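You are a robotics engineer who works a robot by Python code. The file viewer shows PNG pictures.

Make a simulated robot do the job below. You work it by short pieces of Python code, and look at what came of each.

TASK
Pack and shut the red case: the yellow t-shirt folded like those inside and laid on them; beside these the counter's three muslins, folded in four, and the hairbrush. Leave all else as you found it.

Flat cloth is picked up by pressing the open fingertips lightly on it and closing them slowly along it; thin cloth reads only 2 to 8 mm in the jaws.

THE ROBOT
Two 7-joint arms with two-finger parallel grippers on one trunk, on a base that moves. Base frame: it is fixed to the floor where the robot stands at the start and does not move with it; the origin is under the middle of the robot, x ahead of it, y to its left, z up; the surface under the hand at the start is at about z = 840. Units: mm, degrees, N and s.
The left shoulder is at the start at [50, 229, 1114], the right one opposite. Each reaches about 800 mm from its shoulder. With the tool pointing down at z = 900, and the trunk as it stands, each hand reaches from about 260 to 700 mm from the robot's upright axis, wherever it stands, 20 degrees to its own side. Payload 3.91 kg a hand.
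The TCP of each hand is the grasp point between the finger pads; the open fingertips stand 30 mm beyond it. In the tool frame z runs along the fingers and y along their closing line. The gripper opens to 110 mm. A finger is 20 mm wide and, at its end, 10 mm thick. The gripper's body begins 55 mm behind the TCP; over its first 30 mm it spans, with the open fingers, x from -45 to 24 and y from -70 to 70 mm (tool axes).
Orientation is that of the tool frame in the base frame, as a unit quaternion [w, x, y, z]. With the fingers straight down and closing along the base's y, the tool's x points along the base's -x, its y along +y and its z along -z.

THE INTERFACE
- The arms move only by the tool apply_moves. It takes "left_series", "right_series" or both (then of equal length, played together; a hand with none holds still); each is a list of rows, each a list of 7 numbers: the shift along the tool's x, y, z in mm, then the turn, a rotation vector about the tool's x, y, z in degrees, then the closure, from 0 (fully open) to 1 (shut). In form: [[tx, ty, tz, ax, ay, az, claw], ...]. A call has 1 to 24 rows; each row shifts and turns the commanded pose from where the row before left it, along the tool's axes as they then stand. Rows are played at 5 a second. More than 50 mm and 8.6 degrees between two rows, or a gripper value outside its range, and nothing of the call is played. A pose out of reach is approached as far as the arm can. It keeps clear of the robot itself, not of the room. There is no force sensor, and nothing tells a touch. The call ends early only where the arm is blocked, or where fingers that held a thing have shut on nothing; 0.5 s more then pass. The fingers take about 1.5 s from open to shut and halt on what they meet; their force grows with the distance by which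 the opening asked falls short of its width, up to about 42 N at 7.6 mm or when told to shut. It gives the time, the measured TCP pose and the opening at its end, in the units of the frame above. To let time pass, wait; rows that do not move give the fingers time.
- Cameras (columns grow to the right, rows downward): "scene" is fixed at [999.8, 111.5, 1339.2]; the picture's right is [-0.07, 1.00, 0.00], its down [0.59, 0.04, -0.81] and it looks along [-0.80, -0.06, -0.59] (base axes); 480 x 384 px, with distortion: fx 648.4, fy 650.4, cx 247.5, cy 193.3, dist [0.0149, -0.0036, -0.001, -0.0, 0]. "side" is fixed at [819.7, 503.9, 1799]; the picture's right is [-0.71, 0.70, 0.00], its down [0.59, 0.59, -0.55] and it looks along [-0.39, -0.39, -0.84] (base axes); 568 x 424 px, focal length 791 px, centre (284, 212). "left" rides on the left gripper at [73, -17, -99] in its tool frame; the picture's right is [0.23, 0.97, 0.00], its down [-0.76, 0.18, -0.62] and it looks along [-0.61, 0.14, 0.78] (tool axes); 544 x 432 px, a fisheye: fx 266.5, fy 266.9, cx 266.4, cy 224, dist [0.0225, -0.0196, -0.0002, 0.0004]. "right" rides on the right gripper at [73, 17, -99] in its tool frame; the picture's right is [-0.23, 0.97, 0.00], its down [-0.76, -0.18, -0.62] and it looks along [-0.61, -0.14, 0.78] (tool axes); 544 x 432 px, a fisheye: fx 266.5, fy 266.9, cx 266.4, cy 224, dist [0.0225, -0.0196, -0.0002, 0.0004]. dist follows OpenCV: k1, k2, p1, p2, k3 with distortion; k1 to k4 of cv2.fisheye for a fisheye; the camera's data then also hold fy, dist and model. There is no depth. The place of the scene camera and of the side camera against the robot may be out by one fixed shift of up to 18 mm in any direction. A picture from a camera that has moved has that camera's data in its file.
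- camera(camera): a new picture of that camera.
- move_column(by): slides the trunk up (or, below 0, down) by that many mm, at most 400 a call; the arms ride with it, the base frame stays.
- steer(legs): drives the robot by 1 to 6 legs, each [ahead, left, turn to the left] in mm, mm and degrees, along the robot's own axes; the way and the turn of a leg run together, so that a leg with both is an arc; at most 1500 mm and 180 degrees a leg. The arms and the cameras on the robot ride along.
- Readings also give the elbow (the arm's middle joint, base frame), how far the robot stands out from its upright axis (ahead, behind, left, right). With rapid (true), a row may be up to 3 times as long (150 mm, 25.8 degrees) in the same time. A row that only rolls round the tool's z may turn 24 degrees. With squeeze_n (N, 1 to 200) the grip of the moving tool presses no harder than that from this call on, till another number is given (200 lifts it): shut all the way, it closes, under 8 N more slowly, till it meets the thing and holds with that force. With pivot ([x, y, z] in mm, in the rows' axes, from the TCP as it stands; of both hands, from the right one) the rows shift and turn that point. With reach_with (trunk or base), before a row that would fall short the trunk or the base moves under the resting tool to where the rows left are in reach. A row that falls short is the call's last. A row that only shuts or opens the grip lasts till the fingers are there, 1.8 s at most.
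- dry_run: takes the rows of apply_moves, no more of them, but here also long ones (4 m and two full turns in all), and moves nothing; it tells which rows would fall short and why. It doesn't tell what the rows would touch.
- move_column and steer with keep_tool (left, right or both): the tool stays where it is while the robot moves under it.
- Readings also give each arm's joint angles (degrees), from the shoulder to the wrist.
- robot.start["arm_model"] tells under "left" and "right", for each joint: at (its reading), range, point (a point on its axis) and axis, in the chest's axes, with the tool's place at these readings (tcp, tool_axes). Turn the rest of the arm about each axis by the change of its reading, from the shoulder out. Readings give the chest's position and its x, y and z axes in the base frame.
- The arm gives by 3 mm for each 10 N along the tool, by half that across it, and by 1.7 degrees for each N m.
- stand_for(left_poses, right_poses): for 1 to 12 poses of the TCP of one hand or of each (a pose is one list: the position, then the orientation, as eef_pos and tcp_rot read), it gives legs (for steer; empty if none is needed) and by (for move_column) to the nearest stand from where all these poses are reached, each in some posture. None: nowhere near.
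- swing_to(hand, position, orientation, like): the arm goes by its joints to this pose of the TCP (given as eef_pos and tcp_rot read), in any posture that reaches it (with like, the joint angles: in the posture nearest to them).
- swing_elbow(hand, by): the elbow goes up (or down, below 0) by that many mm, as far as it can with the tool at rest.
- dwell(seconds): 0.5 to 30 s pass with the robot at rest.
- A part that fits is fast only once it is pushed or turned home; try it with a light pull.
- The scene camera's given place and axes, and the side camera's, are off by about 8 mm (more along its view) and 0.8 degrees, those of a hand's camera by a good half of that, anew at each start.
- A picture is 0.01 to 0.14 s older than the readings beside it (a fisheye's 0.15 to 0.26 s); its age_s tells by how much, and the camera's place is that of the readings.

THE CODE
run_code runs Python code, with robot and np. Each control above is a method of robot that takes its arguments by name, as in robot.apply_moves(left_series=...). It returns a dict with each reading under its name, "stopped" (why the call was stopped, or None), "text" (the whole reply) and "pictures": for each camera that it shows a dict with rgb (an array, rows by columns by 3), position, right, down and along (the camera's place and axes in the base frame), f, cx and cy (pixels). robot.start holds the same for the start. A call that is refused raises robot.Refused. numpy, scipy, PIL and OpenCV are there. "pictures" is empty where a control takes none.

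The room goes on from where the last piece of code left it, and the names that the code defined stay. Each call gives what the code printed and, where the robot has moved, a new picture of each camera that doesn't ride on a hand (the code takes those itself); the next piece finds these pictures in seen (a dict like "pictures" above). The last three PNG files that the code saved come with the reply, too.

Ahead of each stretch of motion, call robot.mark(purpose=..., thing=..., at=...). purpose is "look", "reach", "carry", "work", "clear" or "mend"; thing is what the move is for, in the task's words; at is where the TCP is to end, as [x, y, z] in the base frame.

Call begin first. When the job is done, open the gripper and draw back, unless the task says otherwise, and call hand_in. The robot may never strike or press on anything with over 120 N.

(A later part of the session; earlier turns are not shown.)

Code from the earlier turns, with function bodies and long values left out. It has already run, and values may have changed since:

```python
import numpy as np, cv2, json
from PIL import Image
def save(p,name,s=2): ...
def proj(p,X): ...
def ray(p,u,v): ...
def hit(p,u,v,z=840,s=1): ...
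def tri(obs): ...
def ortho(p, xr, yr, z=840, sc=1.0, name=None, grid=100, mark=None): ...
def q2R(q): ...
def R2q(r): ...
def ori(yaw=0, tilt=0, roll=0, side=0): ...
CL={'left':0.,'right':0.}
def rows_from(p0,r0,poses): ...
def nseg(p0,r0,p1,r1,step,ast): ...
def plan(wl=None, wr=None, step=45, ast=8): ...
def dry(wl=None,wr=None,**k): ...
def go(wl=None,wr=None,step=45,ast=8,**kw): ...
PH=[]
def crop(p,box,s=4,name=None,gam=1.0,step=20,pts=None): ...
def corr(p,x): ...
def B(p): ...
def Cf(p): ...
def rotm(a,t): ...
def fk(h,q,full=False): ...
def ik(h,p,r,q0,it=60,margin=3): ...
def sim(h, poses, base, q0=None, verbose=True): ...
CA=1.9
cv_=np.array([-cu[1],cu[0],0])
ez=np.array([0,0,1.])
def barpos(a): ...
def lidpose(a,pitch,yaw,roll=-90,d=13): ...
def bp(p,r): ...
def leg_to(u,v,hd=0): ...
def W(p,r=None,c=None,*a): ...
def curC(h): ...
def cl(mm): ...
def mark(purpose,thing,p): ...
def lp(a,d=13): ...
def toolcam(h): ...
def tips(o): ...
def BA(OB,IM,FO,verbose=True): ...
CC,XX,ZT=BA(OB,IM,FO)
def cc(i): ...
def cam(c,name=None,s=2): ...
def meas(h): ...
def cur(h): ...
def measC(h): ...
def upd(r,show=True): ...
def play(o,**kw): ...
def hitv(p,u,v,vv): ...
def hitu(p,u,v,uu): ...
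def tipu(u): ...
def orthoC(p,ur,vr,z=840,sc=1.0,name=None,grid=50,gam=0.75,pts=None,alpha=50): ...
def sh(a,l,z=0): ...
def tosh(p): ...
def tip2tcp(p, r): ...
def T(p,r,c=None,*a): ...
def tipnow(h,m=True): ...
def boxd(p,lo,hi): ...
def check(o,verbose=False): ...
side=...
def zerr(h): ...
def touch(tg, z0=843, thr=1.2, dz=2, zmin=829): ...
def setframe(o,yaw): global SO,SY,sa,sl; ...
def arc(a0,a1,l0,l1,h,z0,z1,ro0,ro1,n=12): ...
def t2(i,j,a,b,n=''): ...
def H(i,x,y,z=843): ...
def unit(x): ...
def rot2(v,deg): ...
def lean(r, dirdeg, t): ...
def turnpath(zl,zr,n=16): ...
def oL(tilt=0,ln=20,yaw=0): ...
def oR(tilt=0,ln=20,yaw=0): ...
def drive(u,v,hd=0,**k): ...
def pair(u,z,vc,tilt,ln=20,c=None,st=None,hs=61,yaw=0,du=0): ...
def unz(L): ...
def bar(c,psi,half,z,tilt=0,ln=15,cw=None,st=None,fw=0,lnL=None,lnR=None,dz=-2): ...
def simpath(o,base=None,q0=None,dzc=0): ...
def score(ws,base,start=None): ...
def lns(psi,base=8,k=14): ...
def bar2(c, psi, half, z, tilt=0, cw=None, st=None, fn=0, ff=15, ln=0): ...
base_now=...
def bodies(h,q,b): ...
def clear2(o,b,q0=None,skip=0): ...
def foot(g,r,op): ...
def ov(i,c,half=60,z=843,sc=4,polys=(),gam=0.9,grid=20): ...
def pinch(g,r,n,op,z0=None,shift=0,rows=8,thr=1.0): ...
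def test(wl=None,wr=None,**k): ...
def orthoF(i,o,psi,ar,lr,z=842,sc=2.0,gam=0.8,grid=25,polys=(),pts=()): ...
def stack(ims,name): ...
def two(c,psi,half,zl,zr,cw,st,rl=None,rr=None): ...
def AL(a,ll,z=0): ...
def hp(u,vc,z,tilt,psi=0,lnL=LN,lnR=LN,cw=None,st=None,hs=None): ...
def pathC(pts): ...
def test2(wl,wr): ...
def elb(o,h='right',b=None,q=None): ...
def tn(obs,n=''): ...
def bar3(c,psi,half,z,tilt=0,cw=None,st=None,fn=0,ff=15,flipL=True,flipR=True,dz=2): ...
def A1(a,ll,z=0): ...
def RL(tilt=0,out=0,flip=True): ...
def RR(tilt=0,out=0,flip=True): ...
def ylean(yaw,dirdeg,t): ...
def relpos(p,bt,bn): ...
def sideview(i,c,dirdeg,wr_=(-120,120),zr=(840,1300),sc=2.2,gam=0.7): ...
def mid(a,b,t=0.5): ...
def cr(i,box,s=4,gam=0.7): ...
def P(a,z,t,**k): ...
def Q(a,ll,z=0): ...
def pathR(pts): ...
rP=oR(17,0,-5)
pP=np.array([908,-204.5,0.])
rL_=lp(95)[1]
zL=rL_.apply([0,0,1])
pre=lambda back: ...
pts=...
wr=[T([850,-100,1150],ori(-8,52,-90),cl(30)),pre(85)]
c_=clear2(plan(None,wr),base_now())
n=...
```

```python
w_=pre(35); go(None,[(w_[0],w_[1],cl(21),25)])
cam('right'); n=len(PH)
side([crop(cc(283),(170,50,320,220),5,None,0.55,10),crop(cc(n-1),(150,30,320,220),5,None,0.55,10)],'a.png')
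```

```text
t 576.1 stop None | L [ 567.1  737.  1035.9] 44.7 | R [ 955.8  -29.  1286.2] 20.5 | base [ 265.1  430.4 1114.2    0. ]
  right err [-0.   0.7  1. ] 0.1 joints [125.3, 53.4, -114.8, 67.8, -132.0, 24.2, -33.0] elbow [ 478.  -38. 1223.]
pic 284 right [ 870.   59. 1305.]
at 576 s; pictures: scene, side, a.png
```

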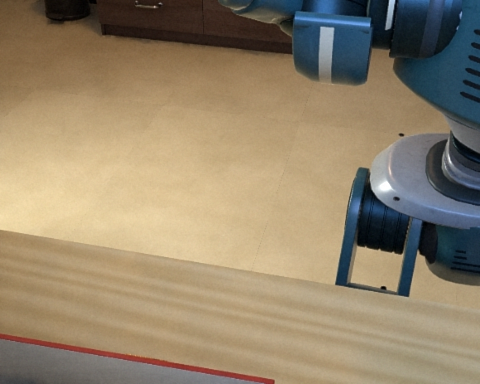

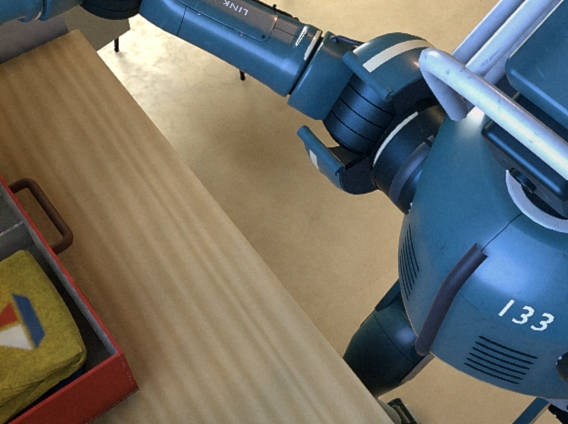

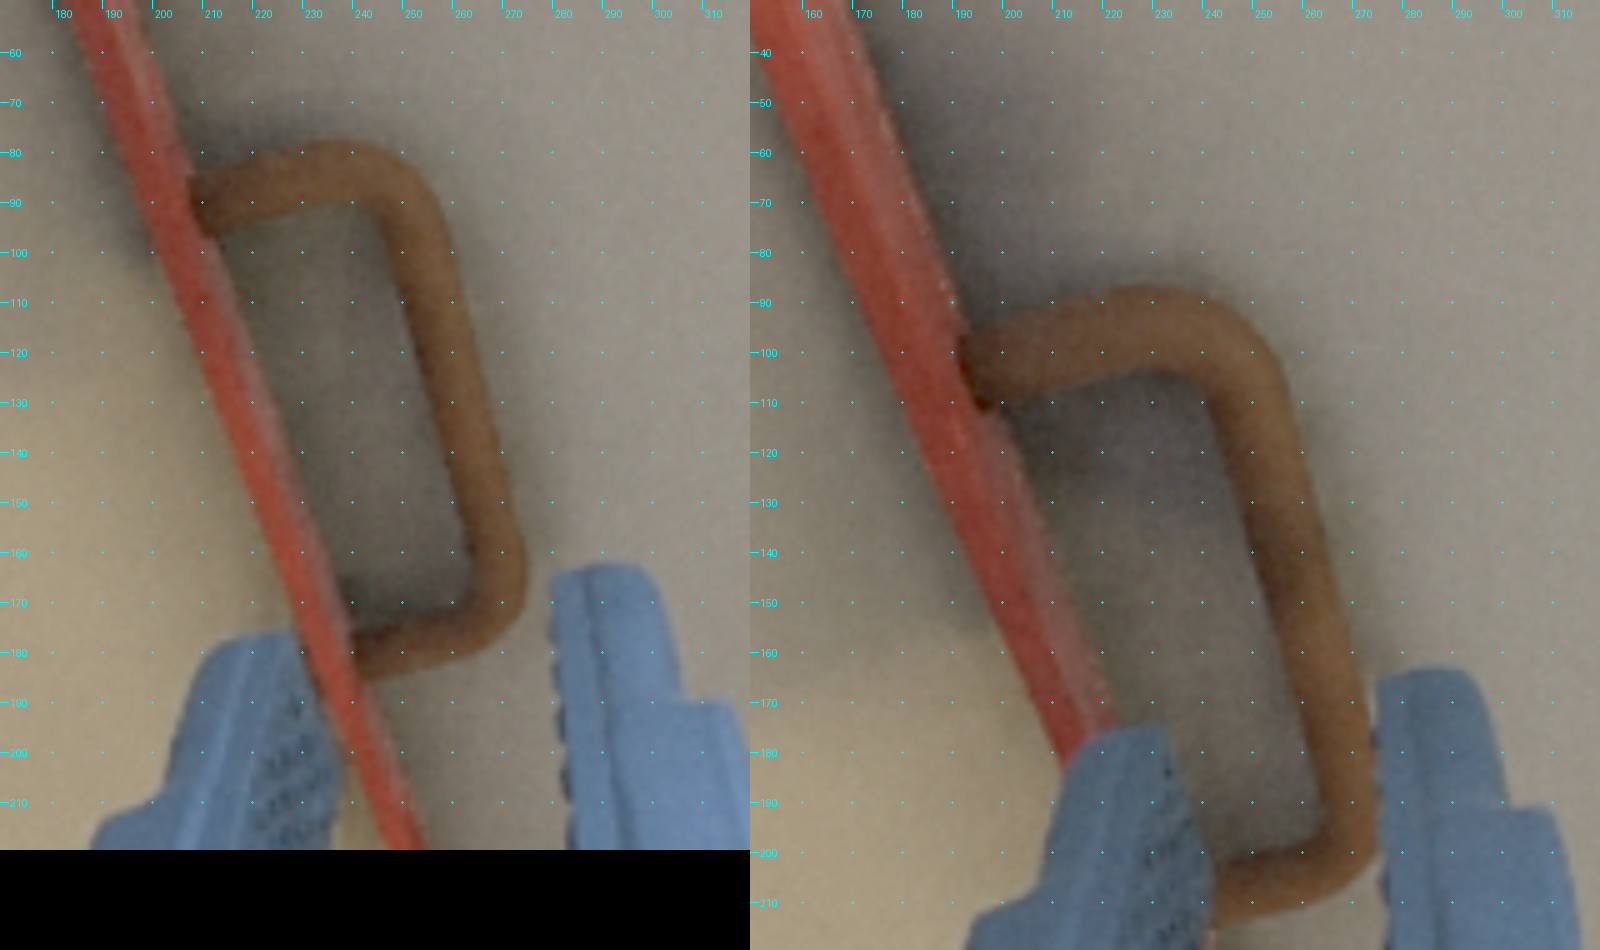

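```python
hl=tn([(283,248,80),(284,243.6,89.6)],'left corner'); hr=tn([(283,271,172.4),(284,273.5,200.6)],'right corner'); hf=tn([(283,209,91),(284,194,104)],'foot')
print((hl+hr)/2,np.linalg.norm(hl-hr))
for uu in (1015,1020,1025,1030):
    a_=hitu(cc(284),243.6,89.6,uu-1.5); b_=hitu(cc(284),273.5,200.6,uu+1.5); print(uu,a_.round(1),b_.round(1),np.linalg.norm(a_-b_).round(1))
print([ (k_,np.round(Cf(XX[k_]),1)) for k_ in ('hLf','hRf','hLb','hRb')])
# foot of the back wall in recent left pictures
side([Image.fromarray(PH[239]['rgb']).crop((270,80,500,290)).resize((920,840),Image.BICUBIC),crop(cc(284),(100,0,330,230),4,None,0.55,10)],'a.png')
for i,uv in [(249,(333,57)),(249,(400,150)),(249,(440,225)),(241,(480,100)),(241,(508,230))]: print(i,Cf(hit(cc(i),*uv,840)).round(1))
```

```text
left corner [1092.6  -15.8 1277.2] [0.2 0.2]
right corner [1045.4  -99.4 1282.5] [0.9 0.9]
foot [1056.2   -6.1 1245.8] [0.4 0.4]
[1069.00201962  -57.57383991 1279.85      ] 96.18414630280817
1015 [1013.5    8.6 1288. ] [1016.5  -73.7 1287.4] 82.3
1020 [1018.5    7.  1287.3] [1021.5  -78.2 1286.7] 85.3
1025 [1023.5    5.5 1286.6] [1026.5  -82.7 1286. ] 88.2
1030 [1028.5    3.9 1285.9] [1031.5  -87.2 1285.3] 91.1
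[('hLf', array([670.5,  -4.1, 968.2])), ('hRf', array([673.4, -95.8, 962.7])), ('hLb', array([643.2,  -6.2, 966.5])), ('hRb', array([645.6, -94.1, 962.1]))]
249 [1036.9  530.8  840. ]
249 [1034.9  391.2  840. ]
249 [1032.   228.4  840. ]
241 [1030.5  749.5  840. ]
241 [1027.2  542.3  840. ]
at 576 s; pictures: a.png
```

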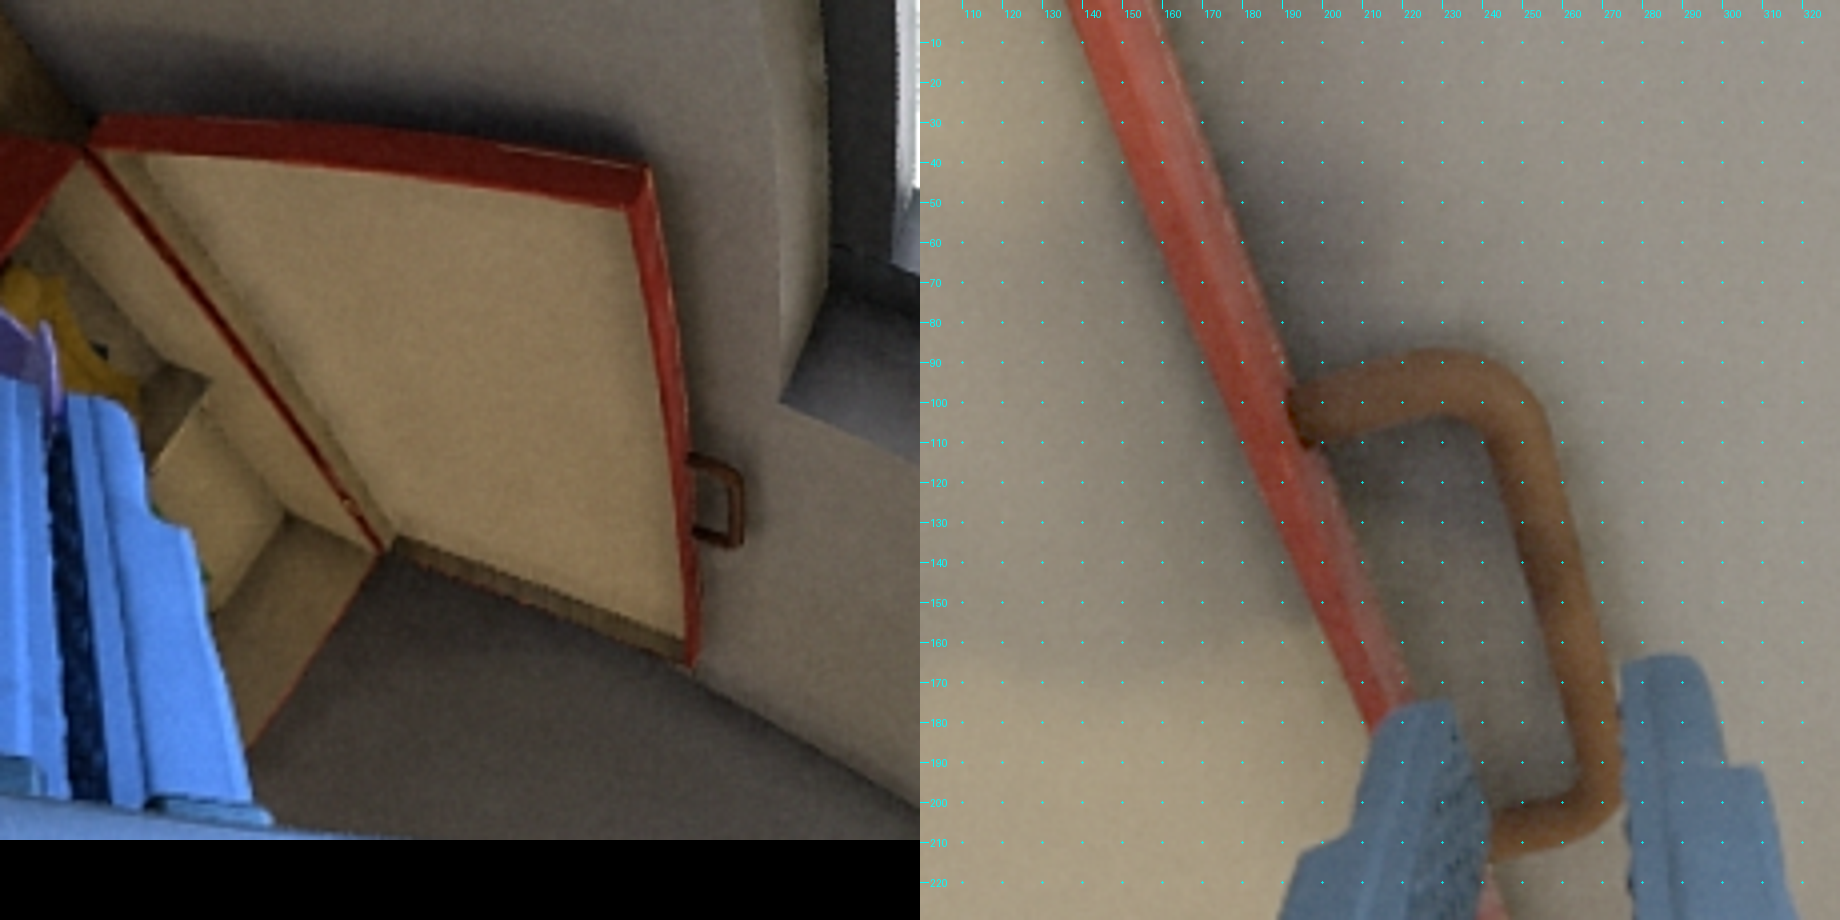

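```python
tipT=np.array([1027.5,-40,1285.3])
go(None,[W(tipT-30*zL,rL_,cl(21),14)])
cam('right'); n=len(PH)
crop(cc(n-1),(140,60,330,270),5,'a.png',0.55,10)
print(measC('right')[0]+30*measC('right')[1].apply([0,0,1]))
```

```text
t 577.4 stop None | L [ 567.   737.  1035.6] 44.7 | R [ 997.9  -35.3 1286.3] 20.5 | base [ 265.1  430.4 1114.     0. ]
  right err [-0.  -0.   0.4] 0.1 joints [121.3, 44.0, -117.0, 51.0, -117.8, 17.1, -43.8] elbow [ 516.   -3. 1228.]
pic 285 right [ 912.   53. 1305.]
[1027.49006494  -40.0651598  1285.75080222]
at 577 s; pictures: scene, side, a.png
```

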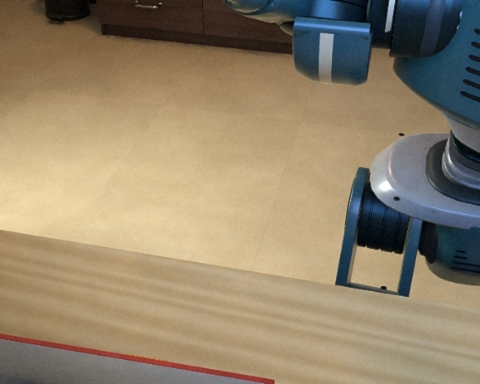

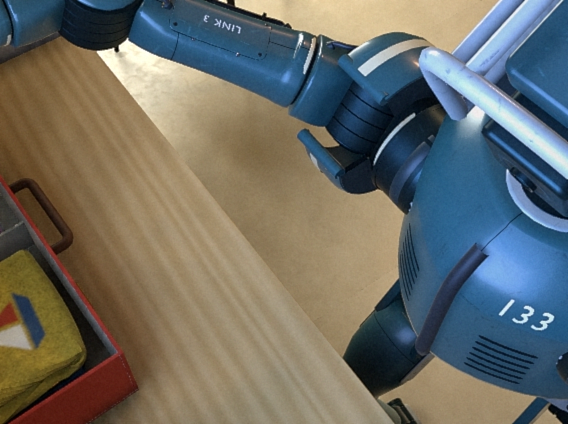

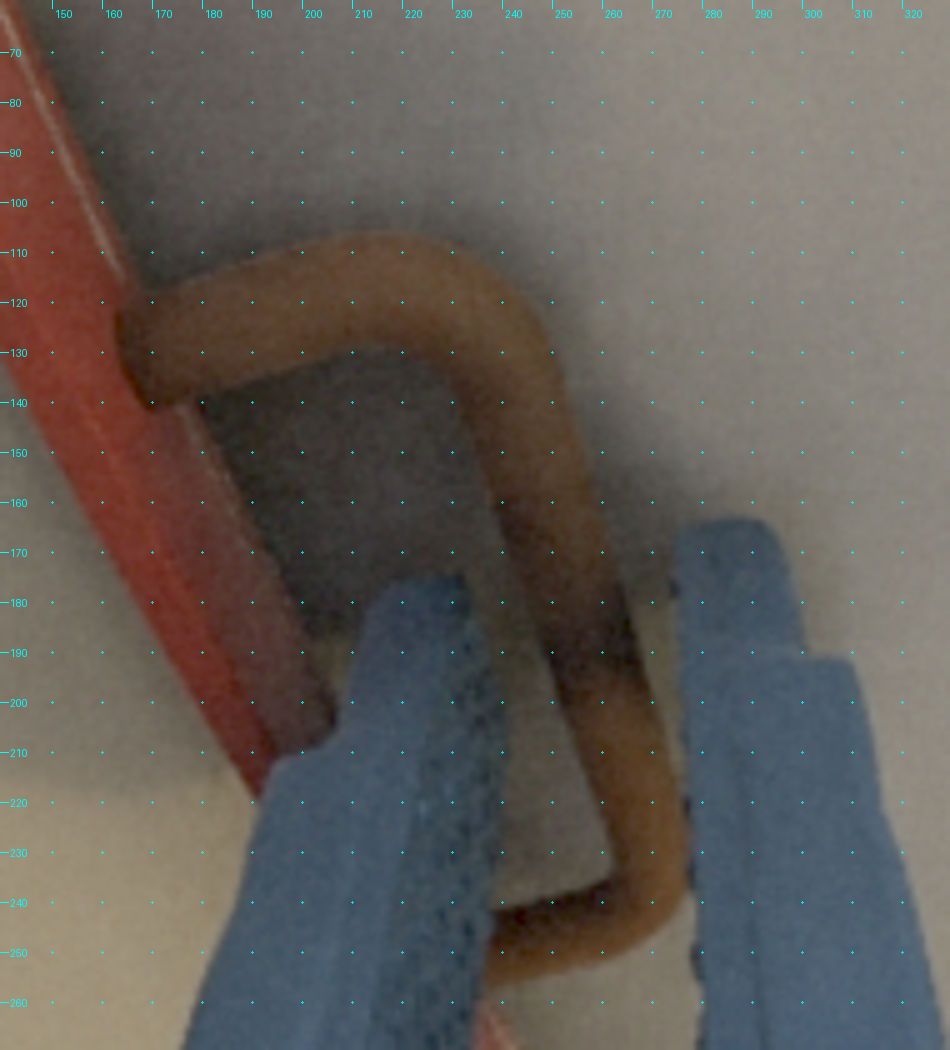

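```python
hl=tn([(283,248,80),(285,232.7,111)],'left corner'); hr=tn([(283,271,172.4),(285,273.8,239.8)],'right corner'); tn([(283,209,91),(285,167,131.5)],'foot')
tn([(283,248,80),(284,243.6,89.6),(285,232.7,111)],'left3')
for uu in (1020,1025,1030,1035):
    for i,L_,R_ in [(283,(248,80),(271,172.4)),(284,(243.6,89.6),(273.5,200.6)),(285,(232.7,111),(273.8,239.8))]:
        a_=hitu(cc(i),*L_,uu-1.5); b_=hitu(cc(i),*R_,uu+1.5); print(uu,i,a_.round(1),b_.round(1),np.linalg.norm(a_-b_).round(1))
# the same handle seen in the gripped state while opening (bar known 16 mm inside the tips)
side([crop(cc(8),(120,60,330,300),3,None,0.55,10),crop(cc(9),(120,60,330,300),3,None,0.55,10)],'a.png')
```

```text
left corner [1033.4    0.8 1283.9] [0.2 0.2]
right corner [1031.1  -89.1 1284.1] [0.9 0.9]
foot [1025.6    2.3 1254. ] [0.1 0.1]
left3 [1028.5    2.9 1285.1] [0.9 1.3 0.4]
1020 283 [1018.5    5.1 1285.5] [1021.5  -81.9 1284.3] 87.1
1020 284 [1018.5    7.  1287.3] [1021.5  -78.2 1286.7] 85.3
1020 285 [1018.5    6.4 1286.9] [1021.5  -77.7 1286.9] 84.1
1025 283 [1023.5    3.7 1284.9] [1026.5  -85.6 1283.7] 89.3
1025 284 [1023.5    5.5 1286.6] [1026.5  -82.7 1286. ] 88.2
1025 285 [1023.5    4.4 1285.9] [1026.5  -83.7 1285.9] 88.2
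1030 283 [1028.5    2.3 1284.4] [1031.5  -89.2 1283.2] 91.5
1030 284 [1028.5    3.9 1285.9] [1031.5  -87.2 1285.3] 91.1
1030 285 [1028.5    2.5 1284.9] [1031.5  -89.7 1284.9] 92.3
1035 283 [1033.5    0.9 1283.8] [1036.5  -92.8 1282.6] 93.8
1035 284 [1033.5    2.4 1285.2] [1036.5  -91.7 1284.6] 94.1
1035 285 [1033.5    0.5 1283.9] [1036.5  -95.8 1283.9] 96.4
at 577 s; pictures: a.png
```

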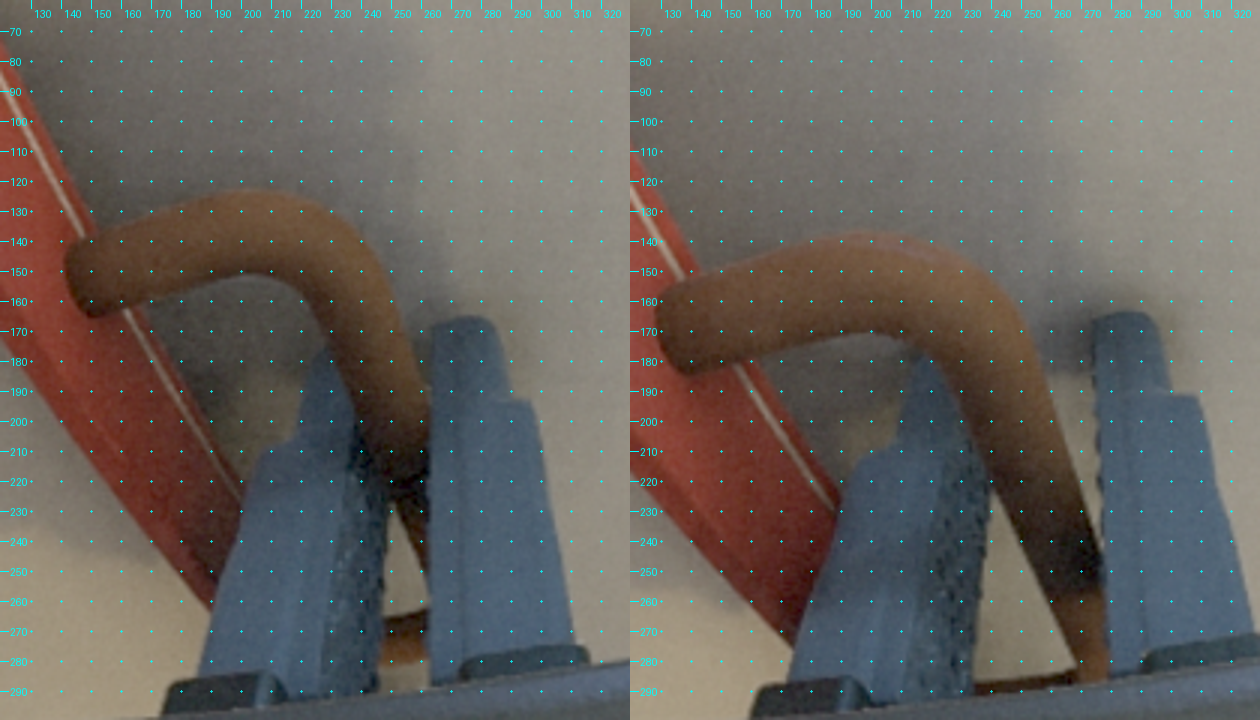

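```python
import inspect
for a in (95,90,80,60,30,10,0):
    print(a, barpos(a), lp(a)[0], np.round(lp(a)[1].as_matrix() if hasattr(lp(a)[1],'as_matrix') else lp(a)[1],2).tolist())
```

```text
95 [1014.47623721  -37.7863363  1278.75694711] [1001.64220815  -35.73020345 1279.00192862] [[0.16, 0.02, 0.99], [0.99, 0.0, -0.16], [-0.0, 1.0, -0.02]]
90 [ 986.11406249  -38.72720654 1281.20098961] [ 973.25318626  -36.89517765 1281.69244957] [[0.14, 0.04, 0.99], [0.99, 0.0, -0.14], [-0.01, 1.0, -0.04]]
80 [ 929.29145943  -40.61220642 1278.64160846] [ 916.40298664  -39.22951554 1279.62924971] [[0.11, 0.08, 0.99], [0.99, 0.0, -0.11], [-0.01, 1.0, -0.08]]
60 [ 821.25540477  -44.19613147 1244.39834374] [ 808.41670999  -43.71470185 1246.38231496] [[0.04, 0.15, 0.99], [1.0, 0.01, -0.04], [-0.01, 0.99, -0.15]]
30 [ 696.87482534  -48.32226025 1130.05164538] [ 684.34847566  -48.73780207 1133.50387491] [[-0.03, 0.27, 0.96], [1.0, 0.01, 0.03], [-0.0, 0.96, -0.27]]
10 [ 653.6480288   -49.75624078 1025.23455439] [ 641.42330346  -50.16177669 1029.63814735] [[-0.03, 0.34, 0.94], [1.0, 0.01, 0.03], [-0.0, 0.94, -0.34]]
0 [646.3 -50.  968.8] [634.25323665 -50.3996323  973.66988571] [[-0.03, 0.37, 0.93], [1.0, 0.01, 0.03], [-0.0, 0.93, -0.37]]
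at 577 s; pictures: none, as the robot has not moved
```

```python
a=cam('right'); b=cam('side'); c=cam('scene'); d=cam('left')
n=len(PH)
side([cr(n-4,(0,0,544,432),2,0.8)],'a.png')
side([cr(n-3,(0,0,568,424),2,0.8)],'b.png')
side([cr(n-2,(0,0,480,384),1,0.8),cr(n-1,(0,0,544,432),1,0.8)],'c.png')
print(measC('right')[0],curC('right')[0],CL)
```

```text
pic 286 right [ 912.   53. 1305.]
pic 287 side [ 736.  620. 1799.]
pic 288 scene [ 972.  258. 1339.]
pic 289 left [ 585.  682. 1146.]
[ 997.87730965  -35.29199457 1286.3       ] [ 997.88300987  -35.25507805 1285.86534194] {'left': 0.6, 'right': 0.8090909090909091}
at 577 s; pictures: a.png, b.png, c.png
```

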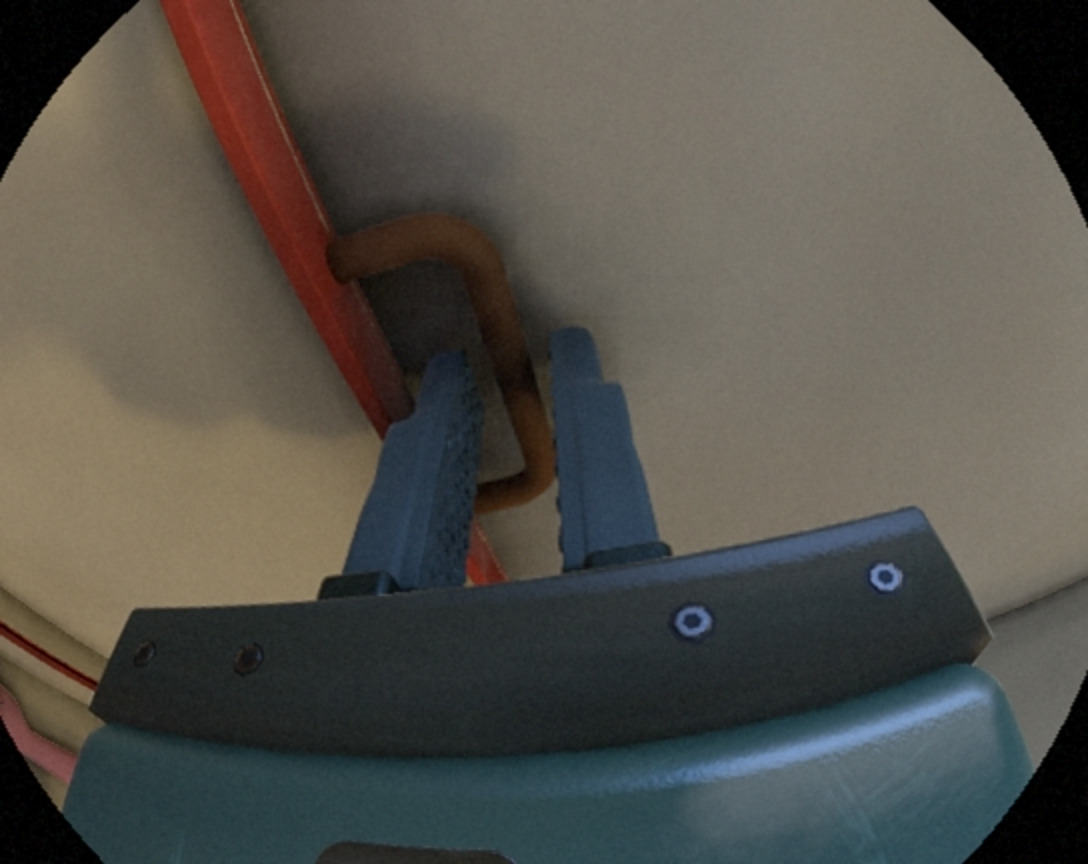

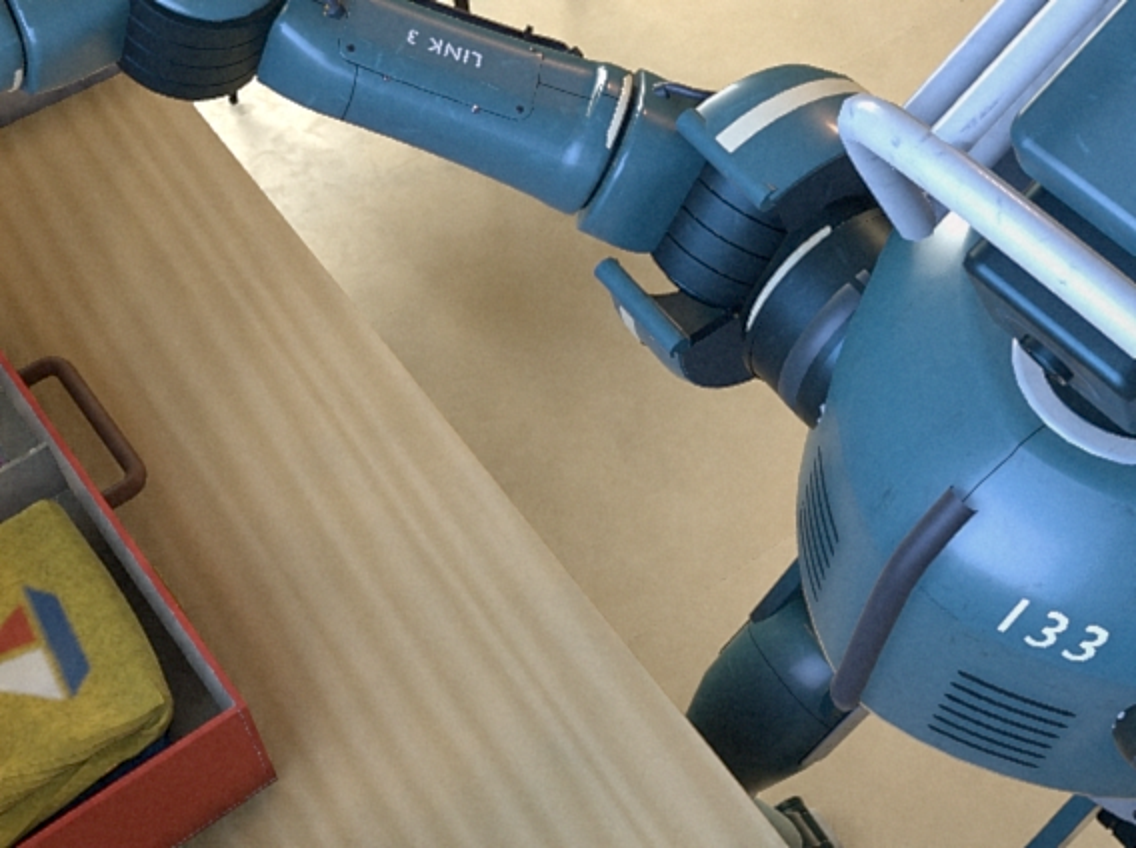

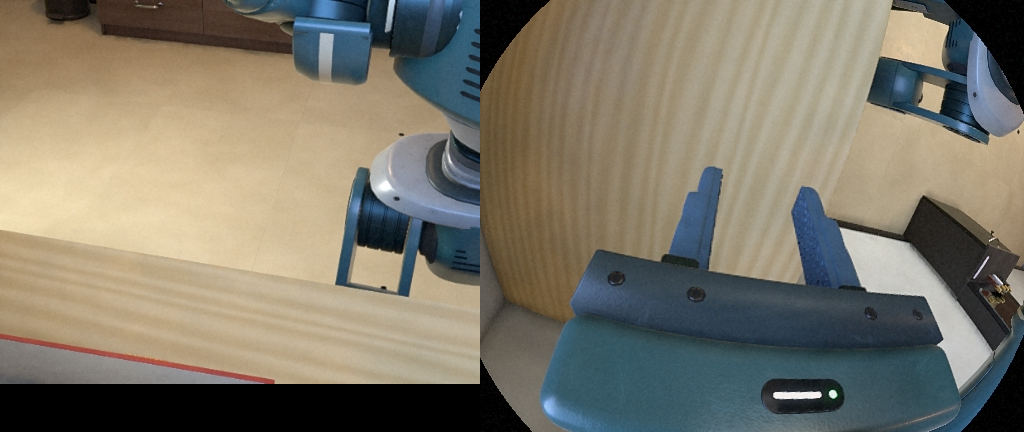

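```python
p0,r0=curC('right'); zL=r0.apply([0,0,1])
p1=p0+7.5*zL
mark('reach','red case lid handle',p1)
go(None,[W(p1,r0,None,-2)])
print(measC('right')[0],p1)
cam('right'); n=len(PH)
side([crop(cc(n-1),(140,80,380,320),4,None,0.7)],'a.png')
```

```text
t 578.1 stop None | L [ 567.2  737.  1035.6] 44.7 | R [1005.5  -35.8 1285.7] 20.5 | base [ 265.1  430.4 1114.     0. ]
  right err [ 0.2  0.7 -0. ] 0.1 joints [120.4, 42.1, -117.6, 47.4, -112.9, 15.8, -47.8] elbow [ 524.    5. 1228.]
[1005.53142369  -35.76584937 1285.7       ] [1005.28725741  -36.44130854 1285.72400645]
pic 290 right [ 920.   52. 1304.]
at 578 s; pictures: scene, side, a.png
```

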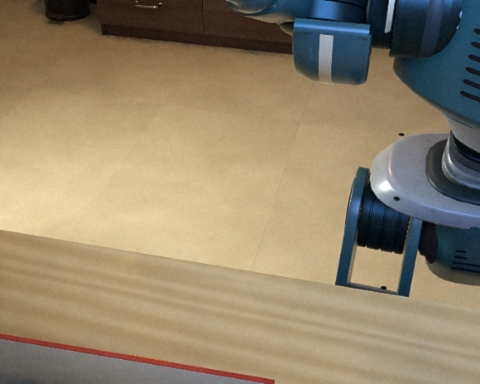

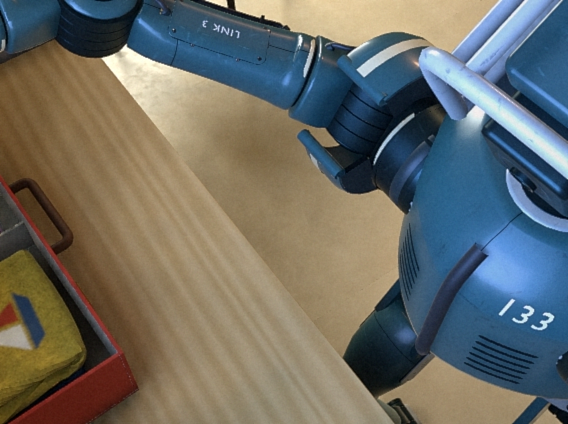

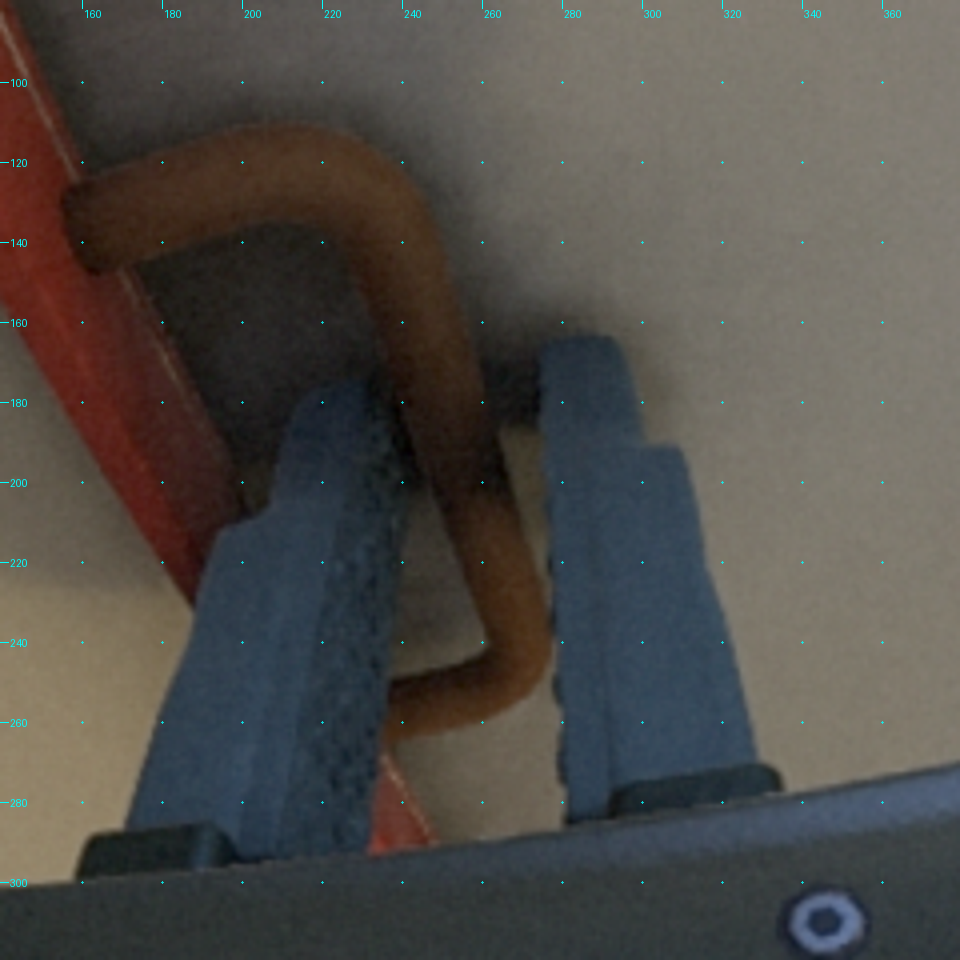

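```python
s0=robot.start['pictures']['side']; s1=seen['side']
side([crop(s0,(0,160,160,424),4,None,0.8),crop(s1,(0,160,160,424),4,None,0.8)],'a.png')
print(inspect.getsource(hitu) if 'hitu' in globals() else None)
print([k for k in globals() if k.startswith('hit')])
```

```text
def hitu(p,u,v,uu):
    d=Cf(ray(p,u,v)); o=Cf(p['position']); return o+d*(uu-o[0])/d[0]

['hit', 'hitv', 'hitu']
at 578 s; pictures: a.png
```

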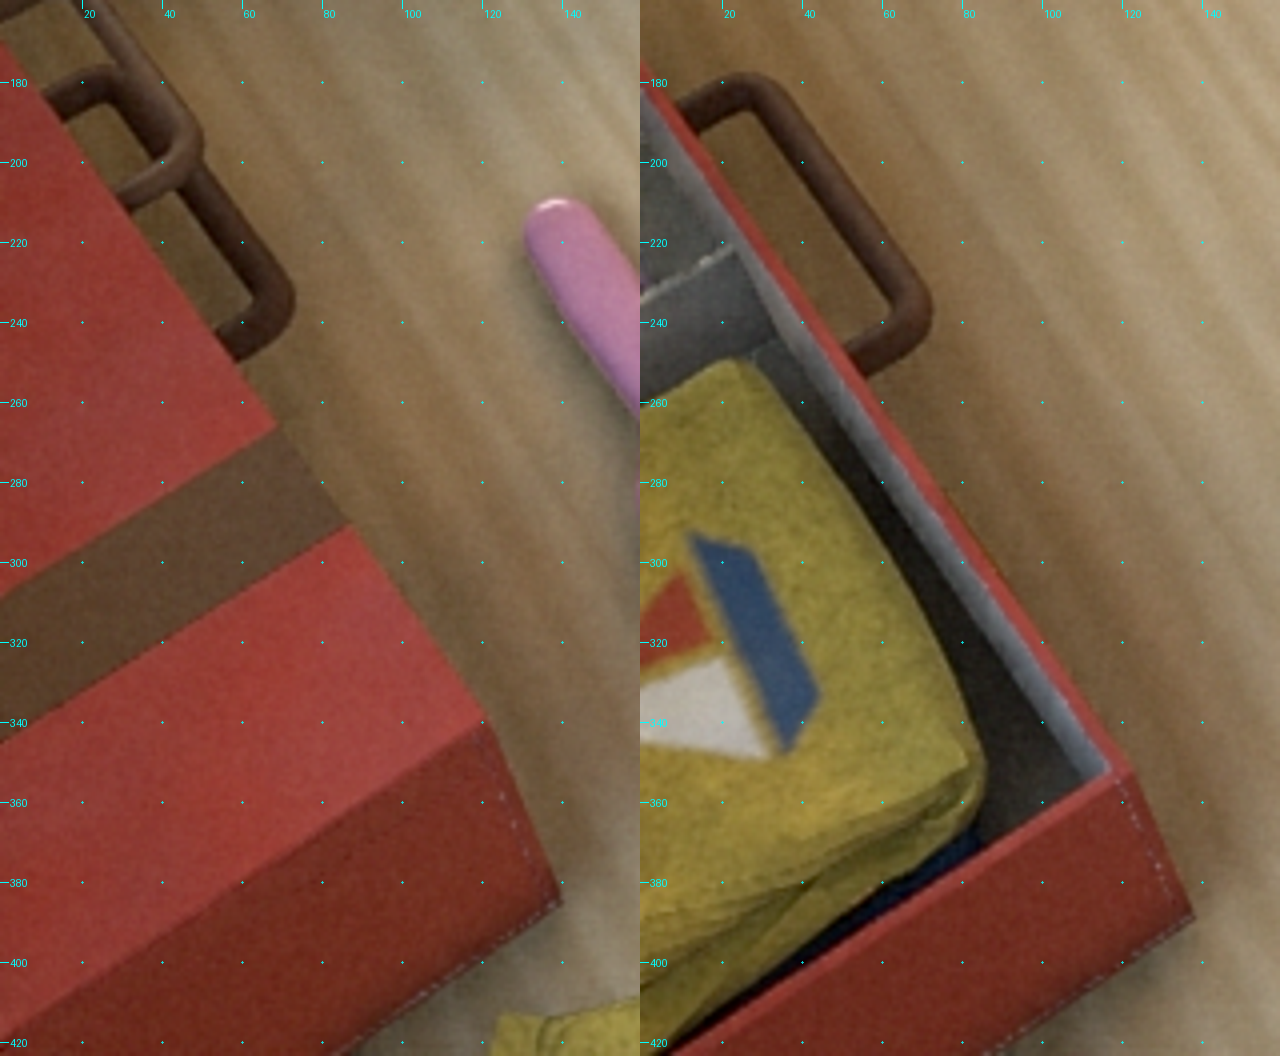

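```python
def hz(p,u,v,z):
    d=Cf(ray(p,u,v)); o=Cf(p['position']); return o+d*(z-o[2])/d[2]
print(hz(s0,139.8,385,840),hz(s1,138,388.7,840))
print(hz(s0,73,234,900),hz(s1,72.3,237,900))
print(hz(s0,26,175.5,900),hz(s1,26,177.5,900))
# earlier grip poses at opening, if stored
print(CA,cv_)
```

```text
[667.91284528 217.80357921 840.        ] [672.24383641 220.68422215 840.        ]
[636.42112493   8.3271713  900.        ] [639.38942599  11.9514577  900.        ]
[ 643.9174491  -116.24341768  900.        ] [ 645.45811618 -113.10798378  900.        ]
1.9 [-0.03315518  0.99945022  0.        ]
at 578 s; pictures: none, as the robot has not moved
```

```python
p1,r0=curC('right')
mark('work','red case lid',p1)
go(None,[W(None,None,1.0,-1)],squeeze_n=28)
print(measC('right')[0],p1)
cam('right'); n=len(PH)
side([crop(cc(n-1),(140,80,380,320),4,None,0.7)],'a.png')
```

```text
t 579.3 stop None | L [ 567.3  736.8 1035.6] 44.7 | R [1005.5  -36.  1284.4] 9.8 | base [ 265.1  430.4 1113.9    0. ]
  right err [ 0.2  0.5 -1.3] 0.6 joints [120.3, 42.2, -117.4, 47.6, -113.1, 15.9, -47.2] elbow [ 523.    4. 1228.]
[1005.46208398  -35.97843348 1284.4       ] [1005.28725741  -36.44130854 1285.72400645]
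pic 291 right [ 920.   52. 1304.]
at 579 s; pictures: scene, side, a.png
```

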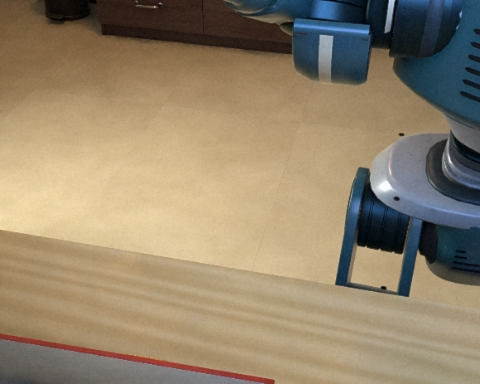

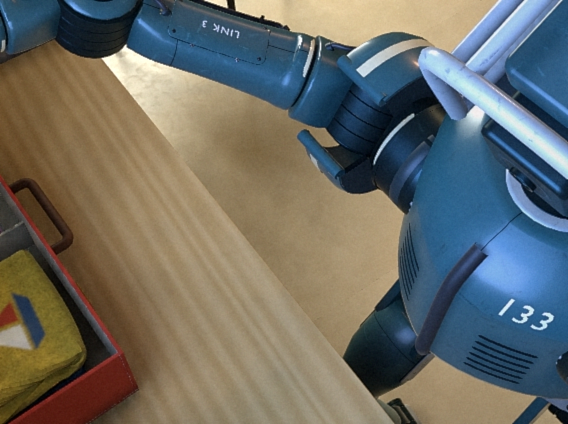

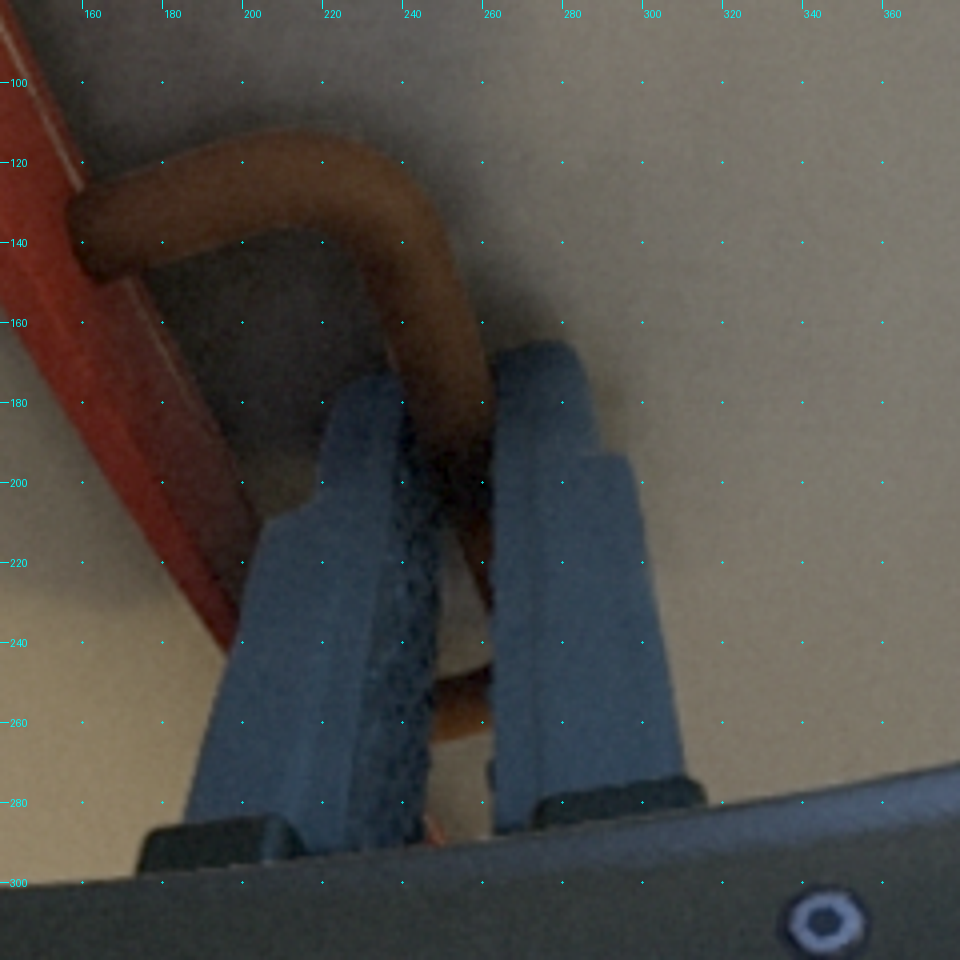

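```python
pT,rT=measC('right'); _,rC=curC('right')
d0=23.8
bT=pT+d0*rC.apply([0,0,1]); bT[2]=1283.4
cu_=np.array([cv_[1],-cv_[0],0])
H2=np.array([977.5,0,955.]); H2[1]=bT[1]+(H2[0]-bT[0])*cu_[1]/cu_[0]
def pol(b): 
    x=-(b-H2)@cu_; z=b[2]-H2[2]; return np.hypot(x,z),np.degrees(np.arctan2(z,x))
bC=np.array([648.5,bT[1]+(648.5-bT[0])*cu_[1]/cu_[0],968.8])
RT,thT=pol(bT); RC,thC=pol(bC); print(RT,thT,RC,thC,bT,bC)
def arc(f):  # f=1 top, 0 shut
    th=np.radians(thC+(thT-thC)*f); Rr=RC+(RT-RC)*np.sin(np.pi/2*max(f,0))**2
    b=H2-cu_*Rr*np.cos(th)+ez*Rr*np.sin(th)
    r=lp(95*max(f,0))[1]; d=21.8+(d0-21.8)*max(f,0)
    return b-d*r.apply([0,0,1]),r
ss=np.linspace(0,1,25)[1:]
prof=0.55*(3*ss**2-2*ss**3)+0.45*ss
fs=1-(1-0.045)*prof
wr=[W(*arc(f),None,-1) for f in fs]
print([np.round(arc(f)[0]).tolist() for f in fs[::3]], arc(fs[-1])[0])
print(test(None,wr))
print(clear2(plan(None,wr),base_now()))
```

```text
332.4115271542115 98.9102970758572 329.470114845163 2.400561077837945 [1028.95822948  -39.74273823 1283.4       ] [648.5        -52.36383758 968.8       ]
[[994.0, -37.0, 1286.0], [944.0, -39.0, 1289.0], [876.0, -42.0, 1280.0], [802.0, -46.0, 1253.0], [734.0, -49.0, 1205.0], [681.0, -51.0, 1144.0], [649.0, -52.0, 1080.0], [634.0, -53.0, 1027.0]] [ 630.05786419  -52.97562623 1001.55555223]
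right ik 0.3 case 100 (row 23) lid 17 wall/counter 116 q [ 140.  137. -120.  129. -106.   48.  -97.]
hands apart 633 (row 16)
24 rows: every row is in reach
True
{'right': {'ik': np.float64(0.3), 'lid': 24, 'm': [20, 9, 26, 14, 44, 61, 74]}}
at 579 s; pictures: scene, side
```

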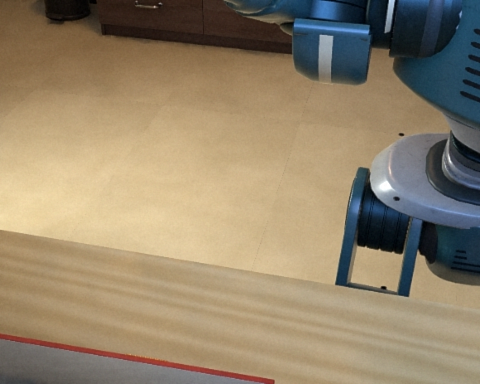

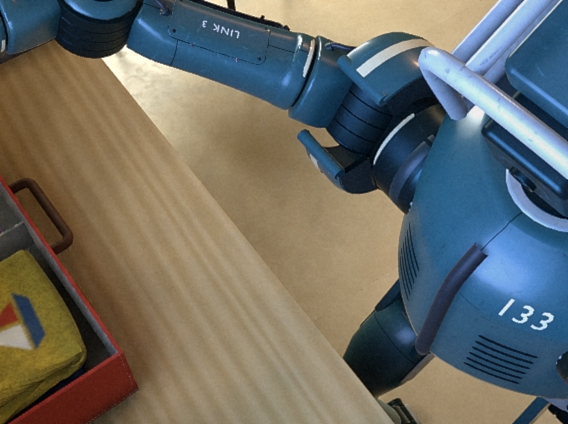

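```python
mark('work','red case lid',arc(0)[0])
go(None,wr)
print(measC('right')[0],arc(fs[-1])[0])
cam('right'); n=len(PH)
side([cr(n-1,(0,0,544,432),2,0.7)],'a.png')
```

```text
t 584.5 stop None | L [ 567.3  737.2 1035.5] 44.7 | R [ 629.4  -49.6 1001.3] 9.8 | base [ 265.1  430.4 1113.4    0. ]
  right err [-0.6  3.4 -0.3] 0.4 joints [135.0, 134.6, -119.9, 129.5, -106.3, 43.3, -94.5] elbow [173. -32. 961.]
[ 629.44627646  -49.60680446 1001.3       ] [ 630.05786419  -52.97562623 1001.55555223]
pic 292 right [ 541.   20. 1052.]
at 584 s; pictures: scene, side, a.png
```

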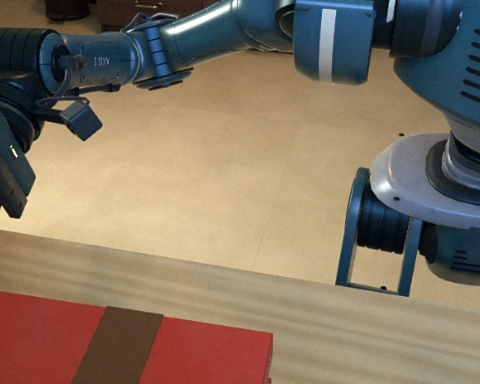

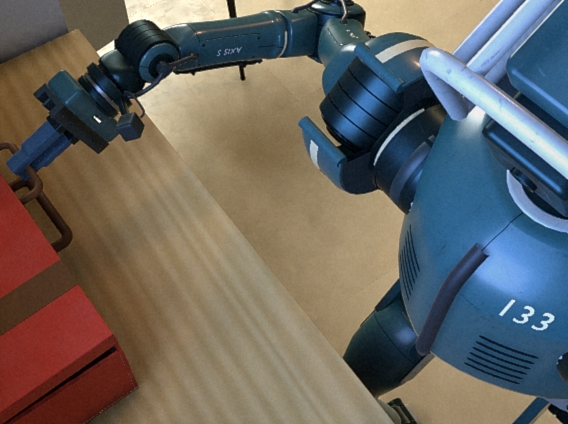

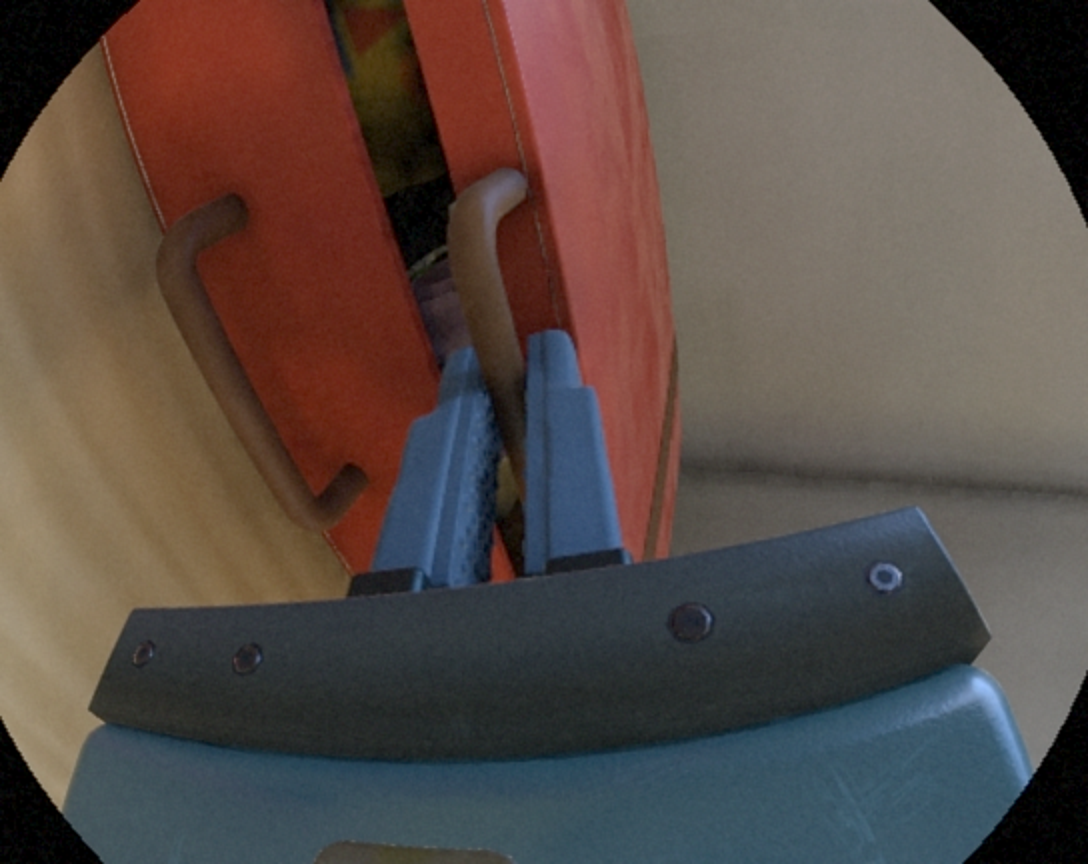

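```python
dv=np.array([0,3.2,0])
pS,rS=arc(0); pS=pS+dv
mark('work','red case lid',pS-2*ez)
pa,ra=arc(0.02)
go(None,[W(pa+dv,ra,None,-1),W(pS+3*ez,rS,None,-1),W(pS,rS,None,-1),W(pS-2.5*ez,rS,None,-1)])
print(measC('right')[0],pS-2.5*ez)
cam('right'); n=len(PH)
side([cr(n-1,(0,0,544,432),2,0.7)],'a.png')
```

```text
t 585.6 stop None | L [ 567.   737.1 1035.7] 44.7 | R [627.9 -49.8 976.5] 9.6 | base [ 265.1  430.4 1114.1    0. ]
  right err [-0.4 -0.   2. ] 0.4 joints [126.4, 132.8, -121.2, 128.9, -108.0, 34.3, -92.8] elbow [157. -38. 988.]
[627.86385108 -49.84329951 976.5       ] [628.29850454 -49.8339902  974.46642374]
pic 293 right [ 540.   21. 1029.]
at 586 s; pictures: scene, side, a.png
```

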